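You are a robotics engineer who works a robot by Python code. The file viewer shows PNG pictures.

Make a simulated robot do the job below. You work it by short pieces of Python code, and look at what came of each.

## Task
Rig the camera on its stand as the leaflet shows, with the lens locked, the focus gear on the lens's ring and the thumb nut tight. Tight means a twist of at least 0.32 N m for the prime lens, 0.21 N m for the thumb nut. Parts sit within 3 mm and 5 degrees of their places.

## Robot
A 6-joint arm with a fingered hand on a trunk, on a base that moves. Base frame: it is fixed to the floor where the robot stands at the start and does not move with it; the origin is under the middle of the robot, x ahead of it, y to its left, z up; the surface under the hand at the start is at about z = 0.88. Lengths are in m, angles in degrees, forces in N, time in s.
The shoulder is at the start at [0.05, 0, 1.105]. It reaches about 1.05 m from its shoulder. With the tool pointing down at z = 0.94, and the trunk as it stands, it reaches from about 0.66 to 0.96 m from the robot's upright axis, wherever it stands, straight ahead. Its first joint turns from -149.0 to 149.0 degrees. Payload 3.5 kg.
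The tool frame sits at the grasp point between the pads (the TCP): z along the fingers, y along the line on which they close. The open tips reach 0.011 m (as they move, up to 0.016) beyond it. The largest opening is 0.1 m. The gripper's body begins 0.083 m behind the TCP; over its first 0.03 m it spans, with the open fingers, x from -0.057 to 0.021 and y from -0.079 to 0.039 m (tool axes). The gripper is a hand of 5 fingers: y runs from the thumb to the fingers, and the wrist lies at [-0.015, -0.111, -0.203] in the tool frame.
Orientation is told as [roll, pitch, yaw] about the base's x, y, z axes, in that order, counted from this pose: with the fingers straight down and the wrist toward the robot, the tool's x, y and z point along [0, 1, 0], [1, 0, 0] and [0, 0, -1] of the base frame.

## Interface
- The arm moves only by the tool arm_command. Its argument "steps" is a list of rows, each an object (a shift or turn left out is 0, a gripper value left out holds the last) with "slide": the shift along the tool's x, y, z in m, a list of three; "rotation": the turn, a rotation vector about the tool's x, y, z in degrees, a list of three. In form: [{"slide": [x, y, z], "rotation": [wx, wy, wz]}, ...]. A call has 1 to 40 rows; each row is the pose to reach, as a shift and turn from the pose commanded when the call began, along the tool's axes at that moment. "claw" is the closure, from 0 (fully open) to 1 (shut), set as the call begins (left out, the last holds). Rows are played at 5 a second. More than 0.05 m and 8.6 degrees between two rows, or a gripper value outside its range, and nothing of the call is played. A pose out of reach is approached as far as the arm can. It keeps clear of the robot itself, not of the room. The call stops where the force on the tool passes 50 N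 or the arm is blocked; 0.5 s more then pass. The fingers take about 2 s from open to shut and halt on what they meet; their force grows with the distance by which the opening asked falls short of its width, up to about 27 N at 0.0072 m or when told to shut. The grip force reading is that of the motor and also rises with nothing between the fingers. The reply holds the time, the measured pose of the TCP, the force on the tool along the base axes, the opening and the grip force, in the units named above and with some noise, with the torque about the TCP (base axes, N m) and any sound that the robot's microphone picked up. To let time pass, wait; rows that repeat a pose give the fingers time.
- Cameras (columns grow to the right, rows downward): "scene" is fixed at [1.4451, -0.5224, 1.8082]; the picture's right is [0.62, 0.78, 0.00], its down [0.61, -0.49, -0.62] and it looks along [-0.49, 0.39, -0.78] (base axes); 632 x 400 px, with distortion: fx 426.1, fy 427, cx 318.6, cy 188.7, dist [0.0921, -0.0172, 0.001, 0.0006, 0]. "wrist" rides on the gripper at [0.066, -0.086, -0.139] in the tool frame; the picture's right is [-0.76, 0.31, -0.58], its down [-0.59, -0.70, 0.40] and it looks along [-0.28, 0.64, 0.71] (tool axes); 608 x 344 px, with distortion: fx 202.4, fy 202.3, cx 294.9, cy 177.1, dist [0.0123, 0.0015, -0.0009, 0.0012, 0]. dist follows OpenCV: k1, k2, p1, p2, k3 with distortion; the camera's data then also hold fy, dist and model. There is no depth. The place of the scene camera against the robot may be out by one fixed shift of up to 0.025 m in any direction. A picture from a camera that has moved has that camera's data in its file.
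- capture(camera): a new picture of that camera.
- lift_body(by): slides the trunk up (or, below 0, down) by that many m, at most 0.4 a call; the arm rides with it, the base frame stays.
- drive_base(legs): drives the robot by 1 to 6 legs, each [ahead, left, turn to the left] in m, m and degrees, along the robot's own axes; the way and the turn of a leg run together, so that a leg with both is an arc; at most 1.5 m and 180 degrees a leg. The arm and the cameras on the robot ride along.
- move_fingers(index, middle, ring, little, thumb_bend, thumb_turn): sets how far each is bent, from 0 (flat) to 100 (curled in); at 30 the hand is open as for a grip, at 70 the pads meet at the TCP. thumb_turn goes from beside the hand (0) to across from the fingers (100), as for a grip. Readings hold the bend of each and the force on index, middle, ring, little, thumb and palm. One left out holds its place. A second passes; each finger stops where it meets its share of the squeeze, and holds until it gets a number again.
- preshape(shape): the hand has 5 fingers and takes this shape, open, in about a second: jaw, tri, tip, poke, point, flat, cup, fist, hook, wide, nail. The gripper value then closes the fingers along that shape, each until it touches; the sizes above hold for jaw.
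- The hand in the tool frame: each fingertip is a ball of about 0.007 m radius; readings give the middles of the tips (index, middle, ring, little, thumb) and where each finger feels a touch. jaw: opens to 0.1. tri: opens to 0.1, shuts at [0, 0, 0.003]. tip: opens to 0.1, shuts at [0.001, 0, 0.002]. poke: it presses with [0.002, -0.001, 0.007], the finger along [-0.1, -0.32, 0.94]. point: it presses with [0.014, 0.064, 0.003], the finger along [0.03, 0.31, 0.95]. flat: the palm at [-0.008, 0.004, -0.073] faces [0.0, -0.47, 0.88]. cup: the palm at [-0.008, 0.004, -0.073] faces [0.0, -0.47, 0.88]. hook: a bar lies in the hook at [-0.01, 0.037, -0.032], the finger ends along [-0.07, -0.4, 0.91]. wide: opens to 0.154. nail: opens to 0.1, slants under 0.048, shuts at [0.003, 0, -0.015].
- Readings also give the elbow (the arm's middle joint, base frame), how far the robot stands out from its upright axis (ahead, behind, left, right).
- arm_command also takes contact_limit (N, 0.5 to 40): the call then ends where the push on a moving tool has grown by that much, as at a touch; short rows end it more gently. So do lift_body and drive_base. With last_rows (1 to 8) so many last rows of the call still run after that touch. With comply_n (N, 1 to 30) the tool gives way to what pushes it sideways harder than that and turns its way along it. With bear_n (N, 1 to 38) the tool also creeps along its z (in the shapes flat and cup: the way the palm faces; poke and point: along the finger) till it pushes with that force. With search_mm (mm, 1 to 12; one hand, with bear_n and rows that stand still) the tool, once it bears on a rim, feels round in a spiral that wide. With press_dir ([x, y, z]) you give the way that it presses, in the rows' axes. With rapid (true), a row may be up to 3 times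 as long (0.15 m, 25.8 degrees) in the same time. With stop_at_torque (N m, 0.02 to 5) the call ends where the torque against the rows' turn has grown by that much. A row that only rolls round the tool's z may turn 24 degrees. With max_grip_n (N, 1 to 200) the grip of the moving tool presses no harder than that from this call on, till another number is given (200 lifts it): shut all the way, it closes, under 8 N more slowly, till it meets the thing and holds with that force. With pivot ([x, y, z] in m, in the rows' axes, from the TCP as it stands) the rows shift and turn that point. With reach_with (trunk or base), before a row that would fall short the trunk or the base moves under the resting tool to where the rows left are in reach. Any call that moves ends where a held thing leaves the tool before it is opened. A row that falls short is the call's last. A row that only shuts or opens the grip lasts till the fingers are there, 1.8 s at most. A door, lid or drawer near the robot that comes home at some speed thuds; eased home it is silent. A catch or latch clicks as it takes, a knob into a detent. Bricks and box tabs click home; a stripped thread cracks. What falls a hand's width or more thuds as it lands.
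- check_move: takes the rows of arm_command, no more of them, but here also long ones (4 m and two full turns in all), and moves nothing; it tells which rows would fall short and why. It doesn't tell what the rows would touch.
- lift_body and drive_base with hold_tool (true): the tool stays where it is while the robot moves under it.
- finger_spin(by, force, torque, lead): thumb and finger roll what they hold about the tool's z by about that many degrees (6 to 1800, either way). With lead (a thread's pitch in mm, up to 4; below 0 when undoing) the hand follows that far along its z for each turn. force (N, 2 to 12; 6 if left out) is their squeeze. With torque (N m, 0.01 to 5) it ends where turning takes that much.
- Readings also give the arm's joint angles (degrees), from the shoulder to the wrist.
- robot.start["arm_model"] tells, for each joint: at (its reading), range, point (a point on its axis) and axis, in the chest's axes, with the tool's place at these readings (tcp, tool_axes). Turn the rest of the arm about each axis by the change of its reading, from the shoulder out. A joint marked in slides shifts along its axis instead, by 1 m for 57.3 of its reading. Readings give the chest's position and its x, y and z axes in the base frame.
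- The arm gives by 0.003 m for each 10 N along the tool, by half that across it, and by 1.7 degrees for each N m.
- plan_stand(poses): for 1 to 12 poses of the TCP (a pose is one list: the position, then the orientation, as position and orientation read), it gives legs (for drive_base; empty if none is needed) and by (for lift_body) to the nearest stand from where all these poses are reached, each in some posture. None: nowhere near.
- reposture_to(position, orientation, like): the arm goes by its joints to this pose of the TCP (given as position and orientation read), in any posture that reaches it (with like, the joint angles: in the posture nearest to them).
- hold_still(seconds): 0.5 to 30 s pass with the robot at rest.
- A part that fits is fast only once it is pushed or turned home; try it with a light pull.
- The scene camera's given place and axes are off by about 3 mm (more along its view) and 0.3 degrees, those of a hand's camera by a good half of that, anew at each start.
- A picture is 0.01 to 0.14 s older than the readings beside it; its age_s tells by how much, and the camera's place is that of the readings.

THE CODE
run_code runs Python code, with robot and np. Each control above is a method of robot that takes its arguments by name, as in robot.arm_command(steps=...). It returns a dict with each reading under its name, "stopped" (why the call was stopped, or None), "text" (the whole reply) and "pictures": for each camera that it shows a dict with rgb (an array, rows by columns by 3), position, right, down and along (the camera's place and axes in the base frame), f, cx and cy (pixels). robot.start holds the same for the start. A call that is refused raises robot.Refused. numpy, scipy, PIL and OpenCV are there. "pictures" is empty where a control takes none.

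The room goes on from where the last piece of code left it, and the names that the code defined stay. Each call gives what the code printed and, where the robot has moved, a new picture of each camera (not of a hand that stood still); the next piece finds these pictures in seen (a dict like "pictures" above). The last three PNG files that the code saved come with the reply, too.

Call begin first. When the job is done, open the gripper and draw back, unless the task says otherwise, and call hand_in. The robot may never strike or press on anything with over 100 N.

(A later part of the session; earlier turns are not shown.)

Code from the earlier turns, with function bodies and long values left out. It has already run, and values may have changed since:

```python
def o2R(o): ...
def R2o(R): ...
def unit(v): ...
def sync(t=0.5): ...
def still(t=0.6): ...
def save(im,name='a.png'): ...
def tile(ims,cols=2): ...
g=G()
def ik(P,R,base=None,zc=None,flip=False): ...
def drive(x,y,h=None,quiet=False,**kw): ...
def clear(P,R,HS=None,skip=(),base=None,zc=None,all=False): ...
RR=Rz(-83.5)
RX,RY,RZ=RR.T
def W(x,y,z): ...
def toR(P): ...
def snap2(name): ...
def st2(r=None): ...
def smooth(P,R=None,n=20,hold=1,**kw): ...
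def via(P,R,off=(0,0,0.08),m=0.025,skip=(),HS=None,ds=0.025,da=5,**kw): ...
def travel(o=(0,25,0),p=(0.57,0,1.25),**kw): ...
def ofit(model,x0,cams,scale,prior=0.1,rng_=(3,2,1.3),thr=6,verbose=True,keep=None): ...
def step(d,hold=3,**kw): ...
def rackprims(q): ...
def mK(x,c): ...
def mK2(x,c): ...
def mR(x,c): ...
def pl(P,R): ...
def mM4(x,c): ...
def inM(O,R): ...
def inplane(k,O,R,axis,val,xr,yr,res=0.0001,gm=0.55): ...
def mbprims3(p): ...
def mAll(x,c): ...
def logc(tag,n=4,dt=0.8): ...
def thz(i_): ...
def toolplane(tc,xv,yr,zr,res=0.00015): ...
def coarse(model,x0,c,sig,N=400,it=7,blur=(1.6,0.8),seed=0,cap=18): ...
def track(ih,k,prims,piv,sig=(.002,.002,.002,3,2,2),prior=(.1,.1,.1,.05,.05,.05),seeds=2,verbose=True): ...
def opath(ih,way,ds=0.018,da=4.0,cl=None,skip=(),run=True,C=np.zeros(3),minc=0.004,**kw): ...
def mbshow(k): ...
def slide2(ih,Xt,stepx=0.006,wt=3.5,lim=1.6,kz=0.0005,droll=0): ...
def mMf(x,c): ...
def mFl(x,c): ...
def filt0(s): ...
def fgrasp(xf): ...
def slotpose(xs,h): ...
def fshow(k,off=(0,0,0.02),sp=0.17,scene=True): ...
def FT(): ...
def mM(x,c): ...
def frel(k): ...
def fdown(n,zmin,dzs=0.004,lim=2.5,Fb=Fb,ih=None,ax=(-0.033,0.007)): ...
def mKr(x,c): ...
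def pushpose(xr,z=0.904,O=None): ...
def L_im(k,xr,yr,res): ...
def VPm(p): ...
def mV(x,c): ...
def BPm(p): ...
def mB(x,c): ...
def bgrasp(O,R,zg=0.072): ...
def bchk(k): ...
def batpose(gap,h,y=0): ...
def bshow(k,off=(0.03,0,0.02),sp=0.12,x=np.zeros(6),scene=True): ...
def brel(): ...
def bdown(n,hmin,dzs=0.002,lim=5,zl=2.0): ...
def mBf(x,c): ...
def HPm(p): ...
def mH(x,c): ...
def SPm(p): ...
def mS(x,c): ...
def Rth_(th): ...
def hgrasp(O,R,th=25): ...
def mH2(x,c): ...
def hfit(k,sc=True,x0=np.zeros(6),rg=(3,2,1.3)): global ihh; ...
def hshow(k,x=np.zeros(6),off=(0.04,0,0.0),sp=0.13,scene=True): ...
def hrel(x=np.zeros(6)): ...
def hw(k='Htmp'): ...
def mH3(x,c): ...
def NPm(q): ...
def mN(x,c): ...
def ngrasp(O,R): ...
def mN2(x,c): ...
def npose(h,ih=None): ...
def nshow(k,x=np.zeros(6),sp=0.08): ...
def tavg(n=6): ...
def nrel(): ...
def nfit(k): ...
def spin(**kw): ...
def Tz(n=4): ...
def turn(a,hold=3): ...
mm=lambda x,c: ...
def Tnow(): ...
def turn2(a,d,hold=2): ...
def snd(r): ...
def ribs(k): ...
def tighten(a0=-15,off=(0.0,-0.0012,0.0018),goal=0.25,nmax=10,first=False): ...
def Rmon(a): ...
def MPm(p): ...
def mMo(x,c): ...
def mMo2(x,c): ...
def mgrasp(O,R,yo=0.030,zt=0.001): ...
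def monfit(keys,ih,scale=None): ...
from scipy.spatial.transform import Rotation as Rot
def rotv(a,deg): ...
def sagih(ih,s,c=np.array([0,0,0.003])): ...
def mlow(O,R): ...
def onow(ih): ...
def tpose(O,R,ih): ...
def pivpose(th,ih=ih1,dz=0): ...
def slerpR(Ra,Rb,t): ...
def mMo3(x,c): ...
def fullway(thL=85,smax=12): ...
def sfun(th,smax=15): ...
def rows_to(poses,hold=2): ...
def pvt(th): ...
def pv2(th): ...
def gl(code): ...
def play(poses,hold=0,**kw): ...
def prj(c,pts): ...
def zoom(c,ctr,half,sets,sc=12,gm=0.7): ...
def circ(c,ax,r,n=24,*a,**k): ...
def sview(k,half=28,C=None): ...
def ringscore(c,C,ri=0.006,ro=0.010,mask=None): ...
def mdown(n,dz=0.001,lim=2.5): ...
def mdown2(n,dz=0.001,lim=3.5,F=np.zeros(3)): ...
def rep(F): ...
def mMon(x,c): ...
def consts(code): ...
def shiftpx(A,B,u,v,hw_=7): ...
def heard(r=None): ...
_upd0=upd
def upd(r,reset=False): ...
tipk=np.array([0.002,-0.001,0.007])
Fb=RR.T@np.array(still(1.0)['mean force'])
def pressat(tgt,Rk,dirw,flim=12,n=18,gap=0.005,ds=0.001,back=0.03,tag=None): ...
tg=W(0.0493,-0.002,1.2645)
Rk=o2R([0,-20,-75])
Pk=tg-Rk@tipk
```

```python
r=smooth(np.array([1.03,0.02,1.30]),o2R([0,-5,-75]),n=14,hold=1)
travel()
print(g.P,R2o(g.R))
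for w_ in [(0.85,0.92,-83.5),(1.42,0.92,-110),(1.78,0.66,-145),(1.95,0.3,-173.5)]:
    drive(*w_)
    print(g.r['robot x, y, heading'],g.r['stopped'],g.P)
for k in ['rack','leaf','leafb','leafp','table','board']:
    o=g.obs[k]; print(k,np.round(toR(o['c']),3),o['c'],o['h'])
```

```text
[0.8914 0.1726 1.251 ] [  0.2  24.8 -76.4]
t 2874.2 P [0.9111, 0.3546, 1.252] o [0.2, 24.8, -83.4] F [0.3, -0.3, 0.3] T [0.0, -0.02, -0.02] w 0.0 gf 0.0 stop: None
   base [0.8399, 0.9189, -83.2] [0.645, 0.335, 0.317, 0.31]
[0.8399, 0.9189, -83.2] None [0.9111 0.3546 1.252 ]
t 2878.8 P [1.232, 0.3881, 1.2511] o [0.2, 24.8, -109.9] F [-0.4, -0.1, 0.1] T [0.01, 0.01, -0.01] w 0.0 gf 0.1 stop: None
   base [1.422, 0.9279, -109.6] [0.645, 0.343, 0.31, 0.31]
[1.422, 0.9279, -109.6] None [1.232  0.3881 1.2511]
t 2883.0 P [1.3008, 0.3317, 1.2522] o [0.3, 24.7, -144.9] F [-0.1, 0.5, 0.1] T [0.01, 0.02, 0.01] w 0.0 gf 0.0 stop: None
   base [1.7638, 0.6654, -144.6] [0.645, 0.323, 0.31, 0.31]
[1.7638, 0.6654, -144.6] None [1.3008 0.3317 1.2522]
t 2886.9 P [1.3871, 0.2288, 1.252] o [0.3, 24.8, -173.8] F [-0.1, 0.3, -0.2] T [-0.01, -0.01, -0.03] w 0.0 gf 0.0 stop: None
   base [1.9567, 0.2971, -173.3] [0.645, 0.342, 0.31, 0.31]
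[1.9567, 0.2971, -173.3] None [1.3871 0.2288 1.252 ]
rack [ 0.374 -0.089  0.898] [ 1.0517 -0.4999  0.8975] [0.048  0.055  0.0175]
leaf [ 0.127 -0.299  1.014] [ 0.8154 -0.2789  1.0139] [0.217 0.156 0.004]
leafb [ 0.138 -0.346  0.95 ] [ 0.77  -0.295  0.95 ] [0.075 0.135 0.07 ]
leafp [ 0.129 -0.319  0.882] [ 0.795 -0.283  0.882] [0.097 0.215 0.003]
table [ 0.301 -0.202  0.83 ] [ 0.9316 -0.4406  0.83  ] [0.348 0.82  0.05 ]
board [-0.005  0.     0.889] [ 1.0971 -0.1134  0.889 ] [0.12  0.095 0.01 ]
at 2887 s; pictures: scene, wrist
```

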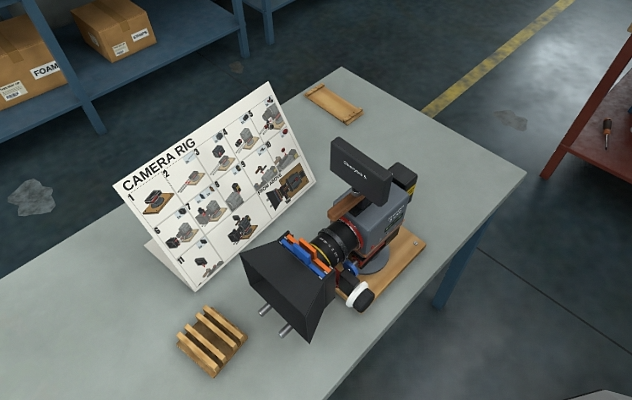

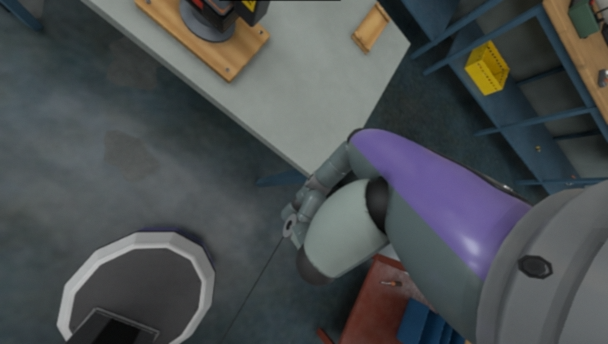

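```python
print(sorted(set(tuple(np.round(c['base'],1)) for c in g.snaps.values() if 'base' in c and c['base'] is not None)))
fk_=unit(np.array([-0.1,-0.32,0.94]))
def pokeR(dirw,roll):
    dirw=unit(np.array(dirw,float))
    Q=Rot.align_vectors([dirw],[fk_])[0].as_matrix()
    return rotv(dirw,roll)@Q
tgs=[W(0.286,0.03,0.969),W(0.286,-0.03,0.969),W(0.262,0,0.985),W(0.32,0,0.99)]
res=[]
for base in [(1.85,-0.45,-173.5),(1.8,-0.65,-173.5),(1.75,-0.8,170),(1.7,-0.95,150)]:
  for zc in [1.2,1.1]:
    for el in [15,25]:
      for az in [0,15]:
        dirw=RR@np.array([-np.cos(np.radians(el))*np.cos(np.radians(az)),-np.cos(np.radians(el))*np.sin(np.radians(az)),-np.sin(np.radians(el))])
        for roll in range(0,360,20):
            Rk=pokeR(dirw,roll); ok=True; cl=1; qs=[]
            for t_ in tgs:
                Pk=t_-Rk@tipk; q,o_=ik(Pk,Rk,base=base,zc=zc)
                if not o_ or q[5]<-85 or q[5]>-20 or q[3]<1 or q[3]>18: ok=False;break
                qs.append(q); cl=min(cl,clear(Pk,Rk,skip=('rod1','rod2','mb','rods'),base=base,zc=zc)[0])
            if ok: res.append((round(cl,3),base,zc,el,az,roll,np.round(qs[0]).tolist()))
res.sort(key=lambda a:-a[0])
seenb={}
for a in res:
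    key=(a[1],a[3],a[4])
    if key not in seenb: seenb[key]=1; print(a)
```

```text
[(np.float64(-0.3), np.float64(0.0), np.float64(-0.1)), (np.float64(-0.1), np.float64(0.0), np.float64(-0.6)), (np.float64(-0.1), np.float64(0.1), np.float64(-15.5)), (np.float64(-0.1), np.float64(0.1), np.float64(-15.4)), (np.float64(-0.1), np.float64(0.1), np.float64(-0.2)), (np.float64(-0.0), np.float64(-0.0), np.float64(-0.2)), (np.float64(0.0), np.float64(0.8), np.float64(-61.7)), (np.float64(0.1), np.float64(0.9), np.float64(-49.0)), (np.float64(0.6), np.float64(0.9), np.float64(-83.9)), (np.float64(0.6), np.float64(0.9), np.float64(-82.0)), (np.float64(0.6), np.float64(0.9), np.float64(-81.9)), (np.float64(0.6), np.float64(1.0), np.float64(-82.4)), (np.float64(0.7), np.float64(0.7), np.float64(-76.5)), (np.float64(0.7), np.float64(0.8), np.float64(-76.4)), (np.float64(0.7), np.float64(0.9), np.float64(-76.4)), (np.float64(0.8), np.float64(0.7), np.float64(-76.2)), (np.float64(0.8), np.float64(0.9), np.float64(-84.2)), (np.float64(0.9), np.float64(0.8), np.float64(-82.9)), (np.float64(1.0), np.float64(0.8), np.float64(-91.7)), (np.float64(1.5), np.float64(0.9), np.float64(-118.9)), (np.float64(1.6), np.float64(0.2), np.float64(-150.4)), (np.float64(1.6), np.float64(0.4), np.float64(-144.6)), (np.float64(1.6), np.float64(0.7), np.float64(-149.6)), (np.float64(1.7), np.float64(0.1), np.float64(-150.1)), (np.float64(1.7), np.float64(0.2), np.float64(-173.2)), (np.float64(1.7), np.float64(0.3), np.float64(-173.3)), (np.float64(1.7), np.float64(0.3), np.float64(-164.5)), (np.float64(1.8), np.float64(-0.1), np.float64(-173.3)), (np.float64(1.8), np.float64(0.2), np.float64(-174.4)), (np.float64(1.8), np.float64(0.2), np.float64(-174.3)), (np.float64(1.8), np.float64(0.2), np.float64(-173.6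)), (np.float64(1.8), np.float64(0.6), np.float64(-151.0)), (np.float64(1.9), np.float64(-0.4), np.float64(-171.7)), (np.float64(1.9), np.float64(-0.2), np.float64(-173.1)), (np.float64(1.9), np.float64(-0.2), np.float64(-172.8)), (np.float64(1.9), np.float64(-0.0), np.float64(-174.3)), (np.float64(1.9), np.float64(-0.0), np.float64(-174.2)), (np.float64(1.9), np.float64(-0.0), np.float64(-173.9)), (np.float64(1.9), np.float64(0.0), np.float64(-158.4)), (np.float64(1.9), np.float64(0.1), np.float64(-173.9)), (np.float64(1.9), np.float64(0.2), np.float64(-173.6)), (np.float64(1.9), np.float64(0.2), np.float64(-173.2)), (np.float64(2.0), np.float64(-0.4), np.float64(-173.6)), (np.float64(2.0), np.float64(-0.3), np.float64(-175.7))]
(0.056, (1.7, -0.95, 150), 1.2, 25, 0, 120, [23.0, 74.0, 0.0, 3.0, 95.0, -27.0, -163.0])
(0.056, (1.7, -0.95, 150), 1.2, 25, 15, 140, [28.0, 75.0, 0.0, 5.0, 84.0, -47.0, -159.0])
(0.054, (1.85, -0.45, -173.5), 1.2, 25, 15, 100, [8.0, 85.0, 0.0, 1.0, -1.0, -41.0, -80.0])
(0.054, (1.8, -0.65, -173.5), 1.2, 25, 15, 100, [32.0, 85.0, 0.0, 1.0, 22.0, -46.0, -115.0])
(0.054, (1.75, -0.8, 170), 1.2, 25, 15, 100, [31.0, 85.0, 0.0, 3.0, 32.0, -54.0, -133.0])
(0.053, (1.85, -0.45, -173.5), 1.2, 25, 0, 80, [4.0, 84.0, 0.0, 2.0, -21.0, -42.0, -50.0])
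(0.053, (1.75, -0.8, 170), 1.2, 25, 0, 80, [28.0, 84.0, 0.0, 2.0, 21.0, -42.0, -110.0])
(0.052, (1.7, -0.95, 150), 1.2, 15, 0, 100, [22.0, 76.0, 0.0, 3.0, 72.0, -27.0, -159.0])
(0.052, (1.7, -0.95, 150), 1.2, 15, 15, 120, [27.0, 77.0, 0.0, 4.0, 73.0, -46.0, -166.0])
(0.051, (1.8, -0.65, -173.5), 1.2, 25, 0, 60, [27.0, 88.0, 0.0, 4.0, 1.0, -59.0, -94.0])
(0.048, (1.85, -0.45, -173.5), 1.2, 15, 0, 80, [0.0, 81.0, 0.0, 2.0, -40.0, -40.0, -37.0])
(0.048, (1.75, -0.8, 170), 1.2, 15, 15, 100, [31.0, 82.0, 0.0, 1.0, 38.0, -40.0, -142.0])
(0.043, (1.85, -0.45, -173.5), 1.2, 15, 15, 80, [4.0, 86.0, 0.0, 3.0, -14.0, -52.0, -82.0])
(0.043, (1.8, -0.65, -173.5), 1.2, 15, 0, 60, [24.0, 86.0, 0.0, 2.0, -11.0, -50.0, -87.0])
(0.043, (1.8, -0.65, -173.5), 1.2, 15, 15, 80, [27.0, 86.0, 0.0, 2.0, 3.0, -50.0, -112.0])
(0.043, (1.75, -0.8, 170), 1.2, 15, 0, 60, [23.0, 86.0, 0.0, 3.0, 2.0, -48.0, -108.0])
at 2887 s; pictures: none, as the robot has not moved
```

```python
drive(1.93,-0.45,-173.5)
sync()
el=25
dirw=RR@np.array([-np.cos(np.radians(el)),0,-np.sin(np.radians(el))])
for roll in [70,80,90,100]:
    Rk=pokeR(dirw,roll); Pk=W(0.32,0.03,0.975)-Rk@tipk
    print(roll,np.round(ik(Pk,Rk)[0]),clear(Pk,Rk),np.round(R2o(Rk)))
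Rk=pokeR(dirw,90); Pk=W(0.33,0.03,0.975)-Rk@tipk
r=via(Pk,Rk,off=tuple(RR@np.array([0.03,0.05,0.05])))
st2(); snap2('C0')
```

```text
t 2891.1 P [1.3592, -0.5085, 1.2517] o [0.1, 24.9, -173.0] F [0.3, 0.7, 1.1] T [0.01, 0.01, 0.01] w 0.0 gf 0.0 stop: None
   base [1.9261, -0.4359, -172.8] [0.645, 0.344, 0.317, 0.316]
70 [  1.  88.   0.   7. -18. -54. -56.] (0.033172998409455916, 'rod2') [ -42.   26. -135.]
80 [  0.  86.   0.   6. -24. -45. -45.] (0.03315398354712707, 'rod2') [ -48.   19. -141.]
90 [ -1.  83.   0.   5. -36. -38. -29.] (0.03313064811485163, 'rod2') [ -53.   11. -147.]
100 [ -2.  81.   0.   4. -52. -33.  -9.] (0.033103737442586816, 'rod2') [ -56.    3. -151.]
2895.7 [ 1.166  -0.4501  0.9792] [-0.1, -0.3, -0.1] [0.01, 0.0, 0.0] [0.0, 0.0, 0.1, 0.1, 0.0, 0.0] []
at 2896 s; pictures: scene, wrist
```

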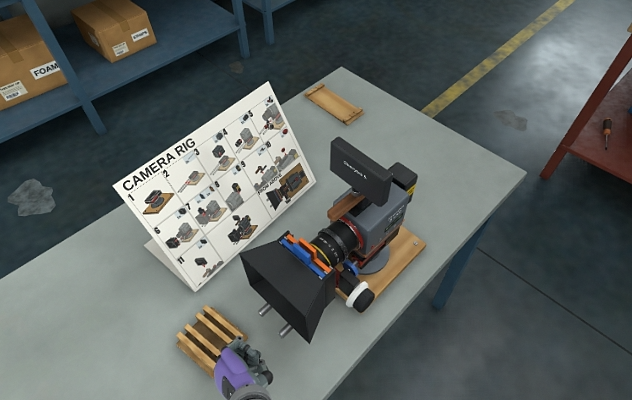

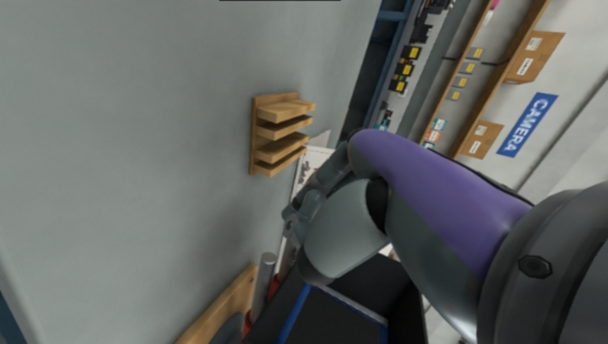

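```python
tipc=np.array(g.r['fingertips'][0]); print(g.r['fingertips'])
def rodview(k,ctr=None,half=40,sc=10):
    c=g.snaps[k]
    sets=[(circ(W(0.286,y_,0.9688),RX,0.0075),(0,255,0)) for y_ in (0.03,-0.03)]
    tp=c['tP']+c['tR']@np.array(c['tips'][0])
    O,R,_=mM(np.array([0.1681,0.0005,0.9677,0.29,1.52,0.97]),None)
    sets.append((np.array([O+R@[0.0933,y_,0.0202] for y_ in np.linspace(-0.085,0.085,40)]),(0,255,255)))
    out=[]
    for kk in (k,k+'s'):
        cc=g.snaps[kk]
        out.append(zoom(cc,tp if ctr is None else ctr,half,sets+[(circ(tp,tp-np.array(cc['position']),0.007),(255,0,0))],sc=sc))
    return tile(out,2)
save(rodview('C0',W(0.30,0.02,0.97),half=45),'a.png')
```

```text
[[0.0029, 0.0019, -0.0001], [-0.009, -0.0112, -0.0325], [-0.0244, -0.0169, -0.041], [-0.0352, -0.0164, -0.0482], [0.0073, -0.0025, -0.0392]]
at 2896 s; pictures: a.png
```

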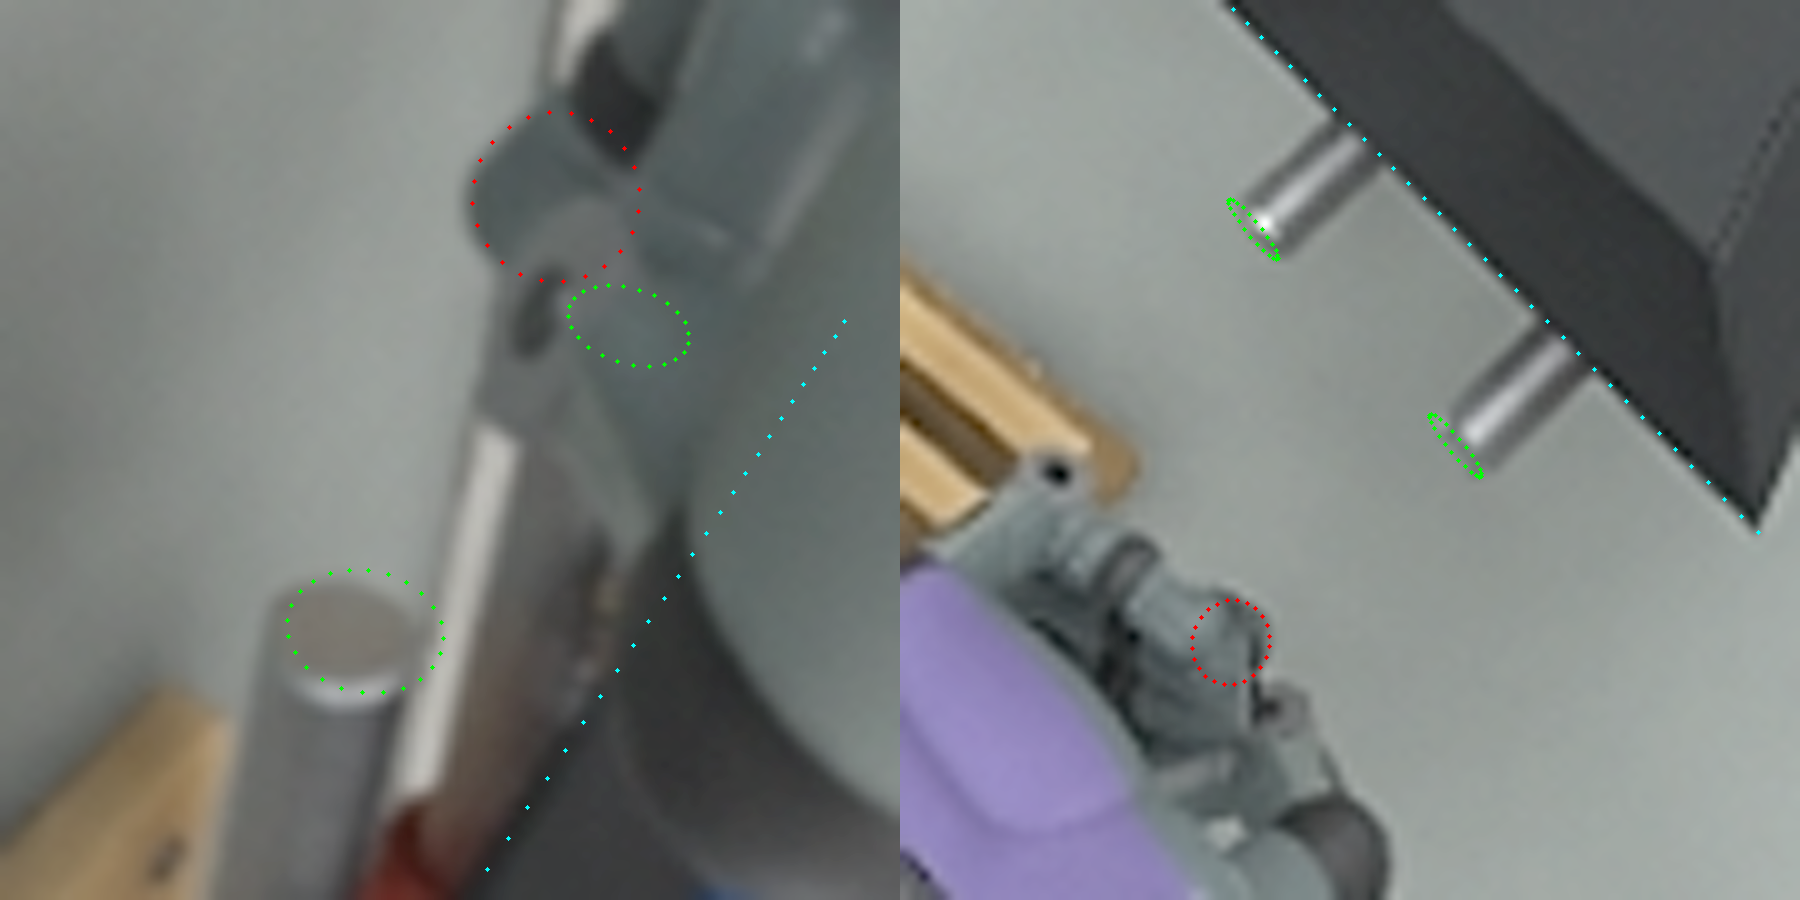

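```python
tipk=tipc.copy()
print(clear(W(0.292,0.03,0.9675)-Rk@tipk,Rk,skip=('rod1','rod2')),clear(W(0.292,-0.03,0.9675)-Rk@tipk,Rk,skip=('rod1','rod2')))
r=smooth(W(0.31,0.03,0.9675)-Rk@tipk,Rk,n=8,hold=1)
pressat(W(0.292,0.03,0.9675),Rk,-RX,flim=12,n=20,gap=0.004,back=0.025,tag='C1')
save(rodview('C1b',W(0.29,0.02,0.97),half=45),'a.png')
```

```text
(0.01699595051524995, 'mb') (0.01699595051524999, 'mb')
[0.2957 0.0292 0.9667] [ 0.1 -0.2  0.2] [0.0, 0.1, 0.1, 0.1, 0.0, 0.1]
[0.2949 0.0287 0.9664] [0.3 0.  0.1] [0.1, 0.0, 0.0, 0.0, 0.0, 0.0]
[0.293  0.0287 0.968 ] [ 0.2 -0.4  0.5] [0.2, 0.1, 0.0, 0.0, 0.1, 0.0]
[0.2936 0.0296 0.9671] [ 0.4 -0.   0.3] [0.2, 0.1, 0.1, 0.1, 0.0, 0.0]
[0.2936 0.0296 0.9672] [ 0.2 -0.3  0. ] [0.1, 0.1, 0.0, 0.0, 0.1, 0.0]
[0.2929 0.0281 0.967 ] [ 1.5 -0.2 -0.1] [1.7, 0.0, 0.1, 0.0, 0.0, 0.0]
[0.2922 0.0278 0.967 ] [ 3.9  0.8 -0.5] [3.8, 0.0, 0.1, 0.0, 0.0, 0.0]
[0.2909 0.0284 0.9672] [5.7 0.3 0.4] [5.6, 0.0, 0.0, 0.0, 0.1, 0.1]
[0.2905 0.0262 0.9657] [ 5.3 -1.7  0.1] [7.3, 0.0, 0.0, 0.0, 0.0, 0.0]
[0.2901 0.0271 0.9668] [ 6.7 -4.1 -1.1] [9.4, 0.0, 0.0, 0.0, 0.0, 0.0]
[0.288  0.0259 0.9672] [ 8.1 -4.8  0.1] [9.3, 0.0, 0.0, 0.1, 0.0, 0.0]
[0.2903 0.0273 0.9658] [12.4 -3.6 -5.6] [19.6, 0.0, 0.1, 0.0, 0.0, 0.0]
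at 2918 s; pictures: scene, wrist, a.png
```

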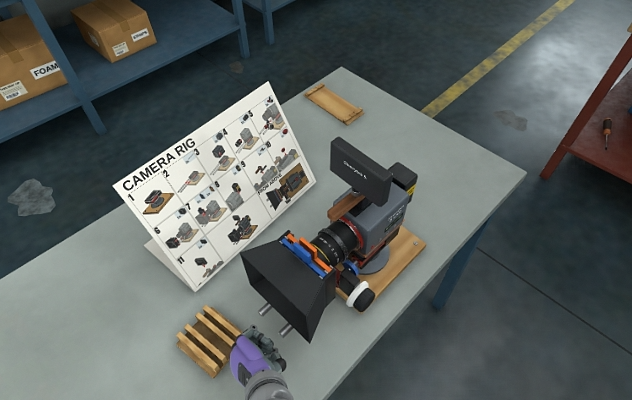

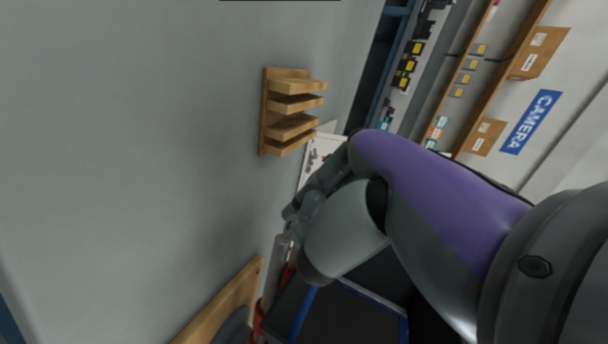

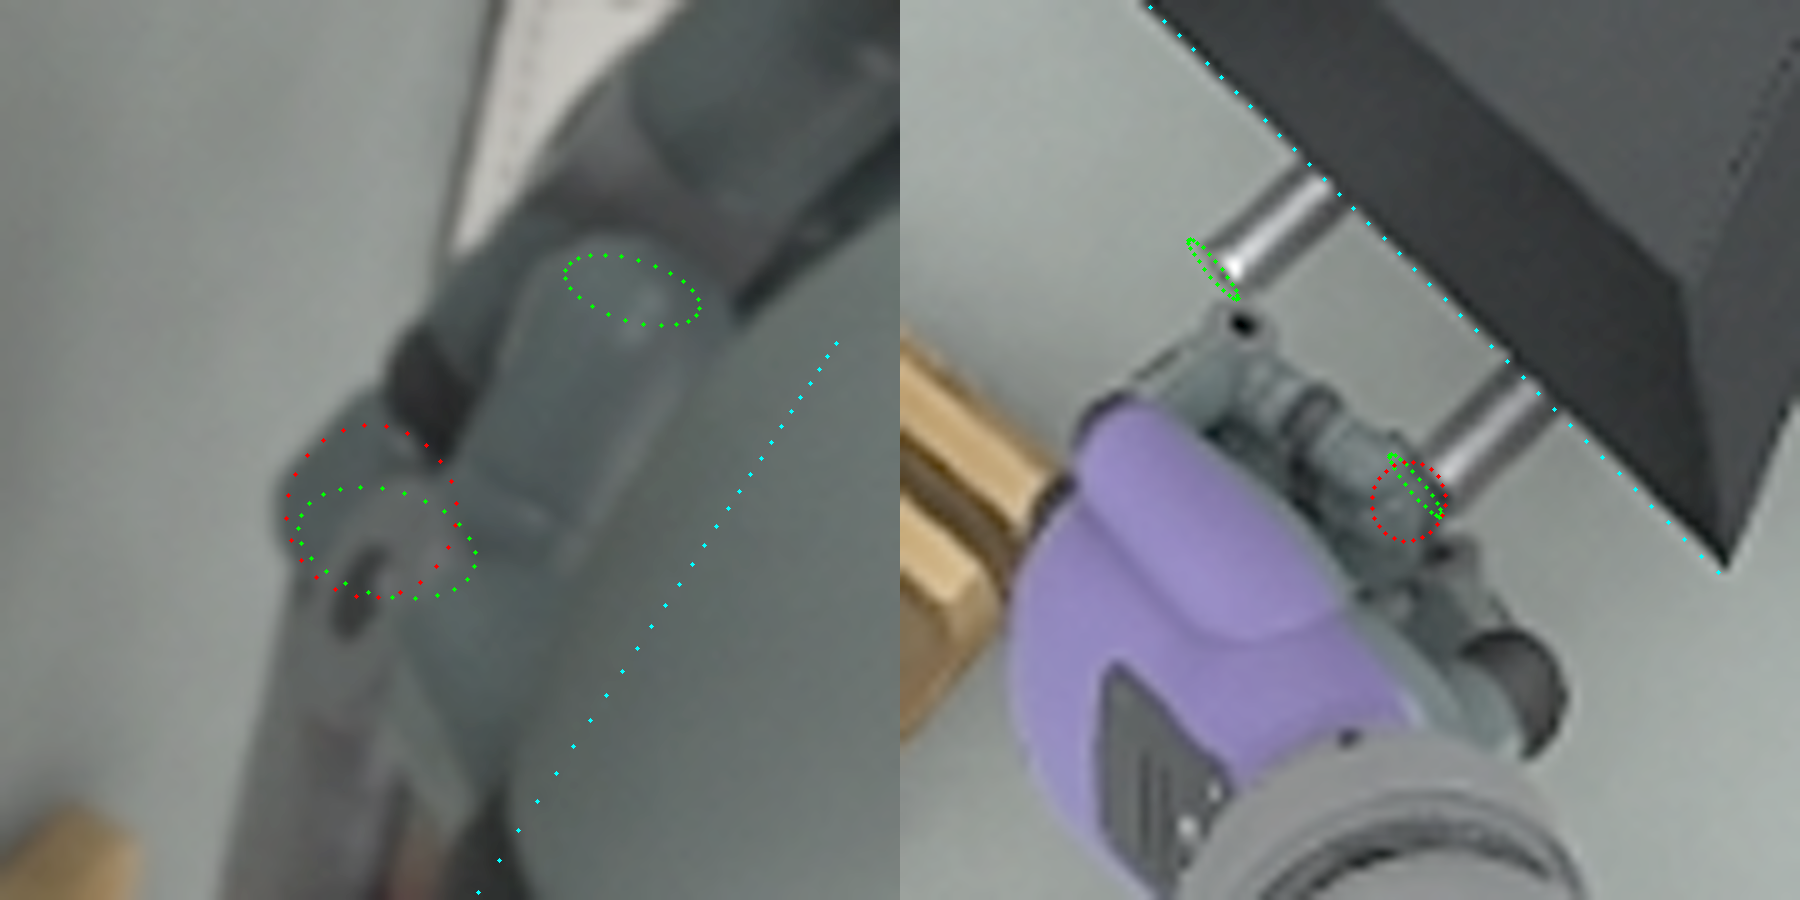

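```python
pts={'hoodL':(243,254,7),'hoodR':(309,339,7),'rodL':(260,313,4),'rodR':(281,335,4),'knob':(366,303,7),'gear':(352,268,5),'blue':(288,243,6),'plate':(422,244,7)}
def shifts(kref,ks):
    ref=g.snaps[kref]['rgb']
    for k in ks:
        out=[]
        for nm,(u,v,h_) in pts.items():
            sub=(slice(v-20,v+20),slice(u-20,u+20))
            p,e=shiftpx(ref[sub],g.snaps[k]['rgb'][sub],20,20,h_)
            out.append(f"{nm} {p[0]:+.2f},{p[1]:+.2f}" if e<0.12 else f"{nm}     --     ")
        print(f"{k:6s}",' | '.join(out))
shifts('C0s',['u1s','C1as','C1bs','C1cs'])
r=smooth(W(0.312,-0.029,0.9675)-Rk@tipk,Rk,n=10,hold=1)
pressat(W(0.292,-0.029,0.9675),Rk,-RX,flim=10,n=20,gap=0.003,back=0.035,tag='C2')
shifts('C0s',['C2as','C2bs','C2cs'])
save(rodview('C2b',W(0.29,-0.01,0.97),half=45),'a.png')
```

```text
u1s    hoodL +1.30,-1.60 | hoodR -0.54,-0.70 | rodL     --      | rodR -0.20,+0.31 | knob +0.13,-0.04 | gear +0.46,-0.44 | blue     --      | plate +0.04,-0.06
C1as   hoodL +0.00,-0.02 | hoodR -0.02,-0.01 | rodL +0.03,+0.03 | rodR     --      | knob -0.08,+0.07 | gear +0.01,+0.01 | blue -0.01,-0.03 | plate +0.01,-0.04
C1bs   hoodL +0.37,-0.45 | hoodR +1.08,-0.19 | rodL     --      | rodR     --      | knob +0.81,-0.60 | gear +0.71,-0.82 | blue +0.14,-0.72 | plate +0.03,-0.05
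C1cs   hoodL +0.62,-0.60 | hoodR +0.27,-0.31 | rodL +0.21,-0.18 | rodR +0.57,-0.49 | knob +0.20,-0.19 | gear +0.38,-0.41 | blue +0.54,-0.52 | plate +0.03,-0.06
[ 0.2936 -0.0309  0.9658] [-0.4  0.1  0.3] [0.0, 0.0, 0.0, 0.0, 0.1, 0.0]
[ 0.2939 -0.0324  0.9677] [-0.3  0.6  0.4] [0.0, 0.0, 0.0, 0.0, 0.0, 0.0]
[ 0.2914 -0.0305  0.9679] [ 0.4 -0.2 -0.2] [0.3, 0.0, 0.0, 0.1, 0.0, 0.1]
[ 0.2908 -0.0304  0.9677] [0.6 0.  0.7] [1.4, 0.0, 0.1, 0.1, 0.1, 0.0]
[ 0.2903 -0.0307  0.9672] [ 2.2 -0.2  0.6] [2.6, 0.1, 0.1, 0.0, 0.0, 0.0]
[ 0.291  -0.0319  0.9675] [ 3.5 -0.2  0.2] [4.6, 0.0, 0.0, 0.0, 0.0, 0.0]
[ 0.2899 -0.0318  0.9658] [ 5.5 -0.1 -0.3] [6.6, 0.0, 0.0, 0.0, 0.0, 0.0]
[ 0.2899 -0.0323  0.9658] [ 6.4 -0.3 -0.8] [6.8, 0.0, 0.0, 0.0, 0.0, 0.0]
[ 0.2897 -0.0322  0.9656] [ 7.4 -0.2 -0.8] [9.0, 0.1, 0.0, 0.0, 0.0, 0.1]
[ 0.2895 -0.0318  0.966 ] [10.5 -0.1 -0.4] [11.2, 0.0, 0.0, 0.1, 0.0, 0.0]
C2as   hoodL +0.61,-0.63 | hoodR +0.28,-0.28 | rodL     --      | rodR     --      | knob +0.07,-0.00 | gear +0.39,-0.39 | blue +0.53,-0.51 | plate +0.02,-0.07
C2bs   hoodL +0.55,-0.51 | hoodR +0.33,-0.28 | rodL     --      | rodR     --      | knob +0.15,-0.12 | gear +0.34,-0.42 | blue +0.47,-0.41 | plate +0.04,-0.09
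C2cs   hoodL +0.47,-0.46 | hoodR +0.33,-0.27 | rodL     --      | rodR -0.16,+0.30 | knob +0.06,+0.01 | gear +0.33,-0.41 | blue +0.43,-0.40 | plate +0.10,-0.11
at 2937 s; pictures: scene, wrist, a.png
```

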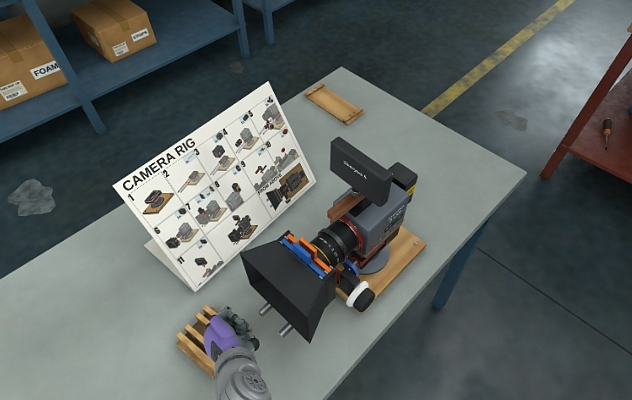

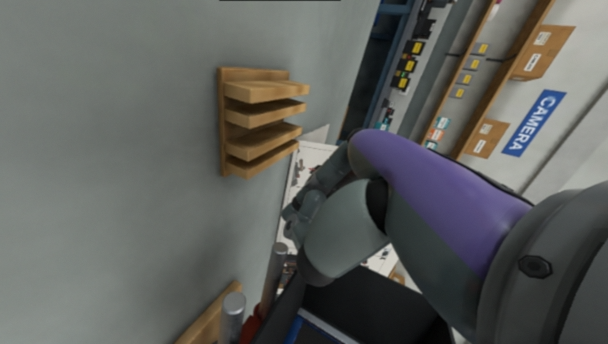

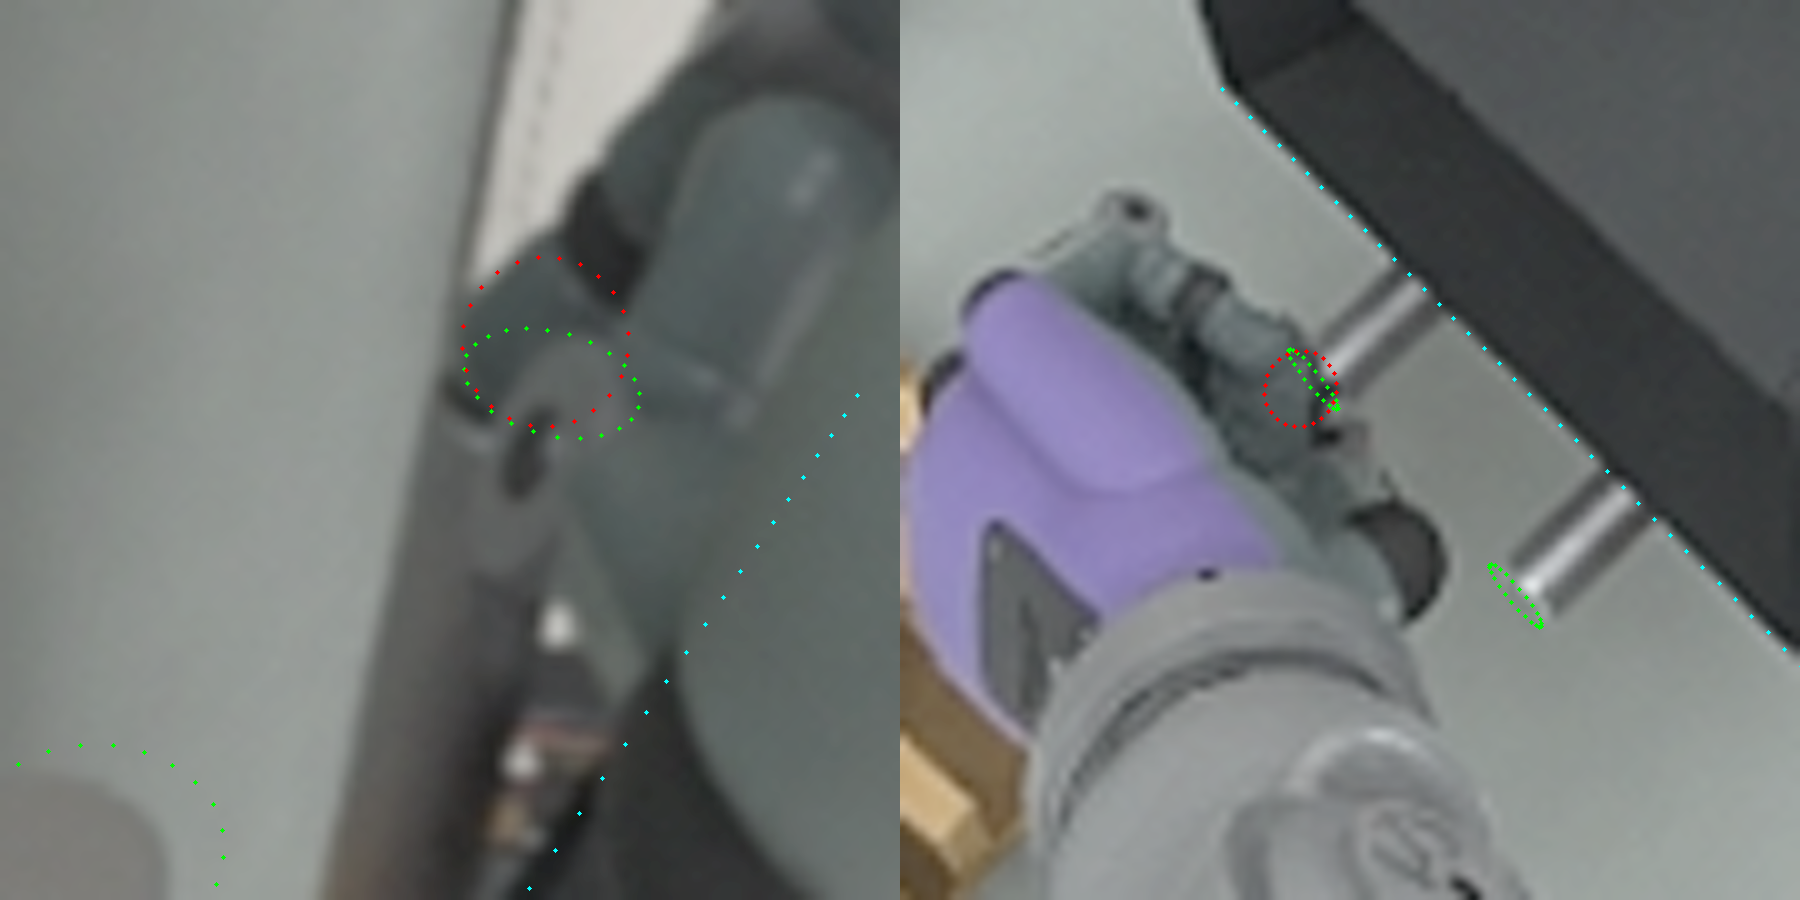

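```python
def mbfit(k):
    xx=ofit(mM,np.array([0.1675,0.0003,0.9675,0,1,0.3]),[g.snaps[k]],np.array([0.002,0.0005,0.0005,0.5,2,2]),prior=0.3,verbose=False)
    O,R,_=mM(xx,None)
    print(k,np.round(xx,4),'ring',np.round(toR(O+R@[-0.01,0,0.0859]),4),'hood',np.round(toR(O+R@[0.093,0,0.0859]),4))
    return O,R
for k in ['C0s','C1cs','C2cs']: O,R=mbfit(k)
E=O+R@[0.0933,0,0.0205]; print(toR(E))
tg=E+RX*0.007+[0,0,-0.0008]
print(clear(tg-Rk@tipk,Rk,skip=('mb',)))
r=smooth(tg+RX*0.045-Rk@tipk,Rk,n=10,hold=1)
r=smooth(tg+RX*0.015-Rk@tipk,Rk,n=8,hold=1,contact_limit=3)
pressat(tg,Rk,-RX,flim=9,n=20,gap=0.003,back=0.03,tag='C3')
for k in ['C3as','C3bs','C3cs']: mbfit(k)
shifts('C0s',['C3as','C3bs','C3cs'])
save(rodview('C3b',W(0.27,0.0,0.98),half=45),'a.png')
```

```text
C0s [0.1682 0.0005 0.9679 0.2801 1.5792 0.913 ] ring [ 0.1605 -0.      1.054 ] hood [0.2635 0.0016 1.0512]
C1cs [0.1674 0.0005 0.9678 0.3618 1.3379 0.9654] ring [ 0.1594 -0.0002  1.0539] hood [0.2624 0.0015 1.0515]
C2cs [0.1675 0.0003 0.9677 0.3137 1.3621 1.0924] ring [ 0.1595 -0.0003  1.0538] hood [0.2625 0.0017 1.0513]
[0.2612 0.002  0.9859]
(0.01333384180221614, 'rod1')
[ 0.2717 -0.0019  0.9864] [-0.3  0.1  0.4] [0.0, 0.0, 0.0, 0.0, 0.0, 0.0]
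[ 0.2697 -0.001   0.9844] [ 0.2 -0.1  0.2] [0.0, 0.0, 0.0, 0.0, 0.0, 0.0]
[ 0.2697 -0.001   0.9844] [0.2 0.  0.2] [0.0, 0.0, 0.0, 0.0, 0.0, 0.0]
[ 0.2693 -0.0008  0.9844] [-0.   0.4  0.5] [0.2, 0.1, 0.1, 0.0, 0.0, 0.0]
[ 0.269  -0.0014  0.9853] [0.2 0.3 0.1] [0.1, 0.0, 0.0, 0.0, 0.0, 0.1]
[ 0.2675 -0.0006  0.9846] [1.9 0.2 0.2] [2.3, 0.0, 0.0, 0.0, 0.0, 0.1]
[ 0.2674 -0.0005  0.9846] [ 2.3 -0.2 -0.1] [2.3, 0.0, 0.0, 0.0, 0.0, 0.0]
[ 0.2667 -0.0006  0.9856] [ 4.  -0.3 -2.4] [5.9, 0.1, 0.0, 0.1, 0.0, 0.1]
[ 0.2666 -0.0017  0.9845] [ 5.9 -0.5 -3.1] [10.8, 0.0, 0.1, 0.0, 0.0, 0.0]
[ 0.2663 -0.0017  0.9842] [ 8.8 -1.3 -5.5] [11.7, 0.1, 0.0, 0.0, 0.1, 0.0]
[ 0.2649 -0.0019  0.9843] [11.3 -2.1 -5.9] [15.6, 0.0, 0.0, 0.1, 0.1, 0.0]
C3as [0.167  0.0004 0.9682 0.2493 1.6435 0.9833] ring [ 0.1594 -0.0002  1.0544] hood [0.2624 0.0016 1.0514]
C3bs [ 0.164  -0.0001  0.968   0.1616  2.6265  0.6788] ring [ 0.1579 -0.0005  1.0543] hood [0.2608 0.0008 1.0495]
C3cs [0.1672 0.0004 0.9679 0.4718 0.9844 0.3918] ring [ 0.1587 -0.0004  1.0539] hood [0.2617 0.0004 1.0521]
C3as   hoodL +0.48,-0.47 | hoodR +0.33,-0.28 | rodL     --      | rodR     --      | knob +0.02,+0.05 | gear +0.35,-0.40 | blue +0.42,-0.39 | plate +0.03,-0.11
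C3bs   hoodL +0.69,-0.67 | hoodR +0.43,-0.56 | rodL     --      | rodR     --      | knob +0.05,+0.02 | gear +0.36,-0.39 | blue +0.59,-0.57 | plate +0.00,-0.05
C3cs   hoodL +1.18,-1.35 | hoodR -0.33,-0.65 | rodL     --      | rodR     --      | knob +0.06,-0.00 | gear +0.35,-0.38 | blue +0.82,-1.16 | plate +0.04,-0.09
at 2961 s; pictures: scene, wrist, a.png
```

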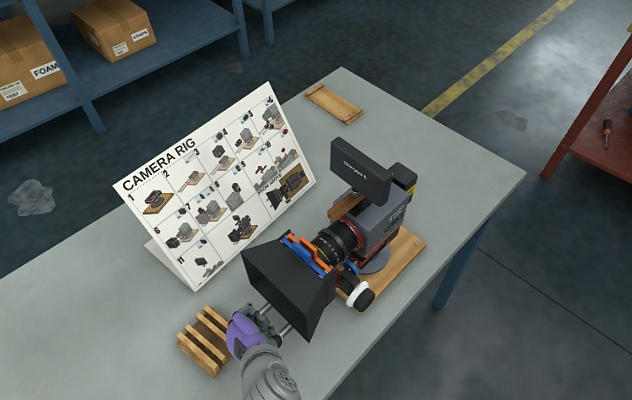

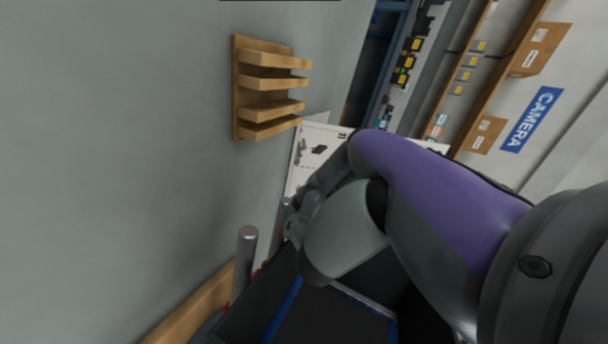

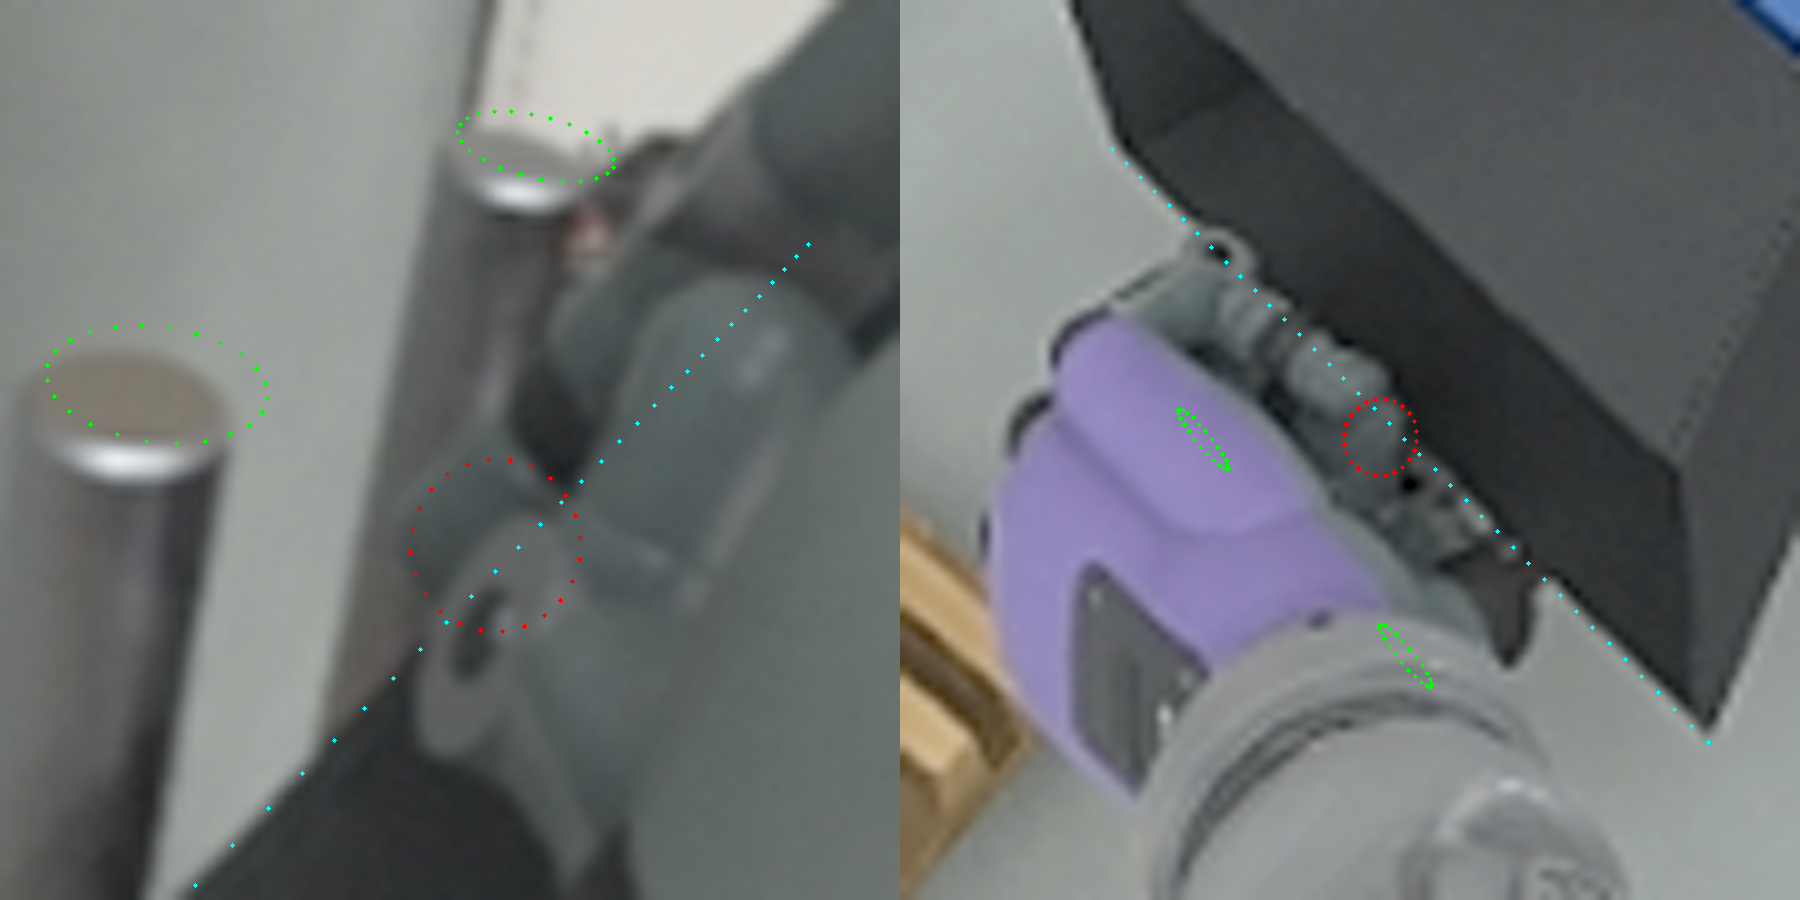

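```python
r=smooth(g.cP+RX*0.03+RR[:,1]*0.02+[0,0,0.05],g.cR,n=10,hold=1)
Rk=o2R([0,-15,-173.5])
O,R=mbfit('C3cs')
tb=W(0.1908,0,1.1367+0.007); to=W(0.1770,0,1.137+0.007)
for t_ in (tb,to): print(np.round(ik(t_-Rk@tipk,Rk)[0]),clear(t_-Rk@tipk,Rk,skip=('blue','orange')))
r=via(tb+[0,0,0.04]-Rk@tipk,Rk,off=(0,0,0.05))
st2(); snap2('C4')
def tipview(k,ctr,extra=[],half=40,sc=10):
    c=g.snaps[k]; tp=c['tP']+c['tR']@np.array(c['tips'][0])
    return tile([zoom(g.snaps[kk],ctr,half,extra+[(circ(tp,tp-np.array(g.snaps[kk]['position']),0.007),(255,0,0))],sc=sc) for kk in (k,k+'s')],2)
tabs=[(np.array([t_-[0,0,0.007]+RR[:,1]*y_ for y_ in np.linspace(-0.019,0.019,12)]),(0,255,0)) for t_ in (tb,to)]
save(tipview('C4',tb,tabs),'a.png')
```

```text
C3cs [0.1672 0.0004 0.9679 0.4718 0.9844 0.3918] ring [ 0.1587 -0.0004  1.0539] hood [0.2617 0.0004 1.0521]
[ 23. 100.   0.   9.  22. -52. -28.] (0.013006814834742274, 'mb')
[ 24. 100.   0.   9.  23. -53. -30.] (0.005788124775816278, 'hgrip')
2969.5 [ 1.1187 -0.3045  1.1844] [-0.1, 0.0, 0.1] [0.03, 0.02, 0.0] [0.0, 0.0, 0.0, 0.0, 0.0, 0.0] []
at 2970 s; pictures: scene, wrist, a.png
```

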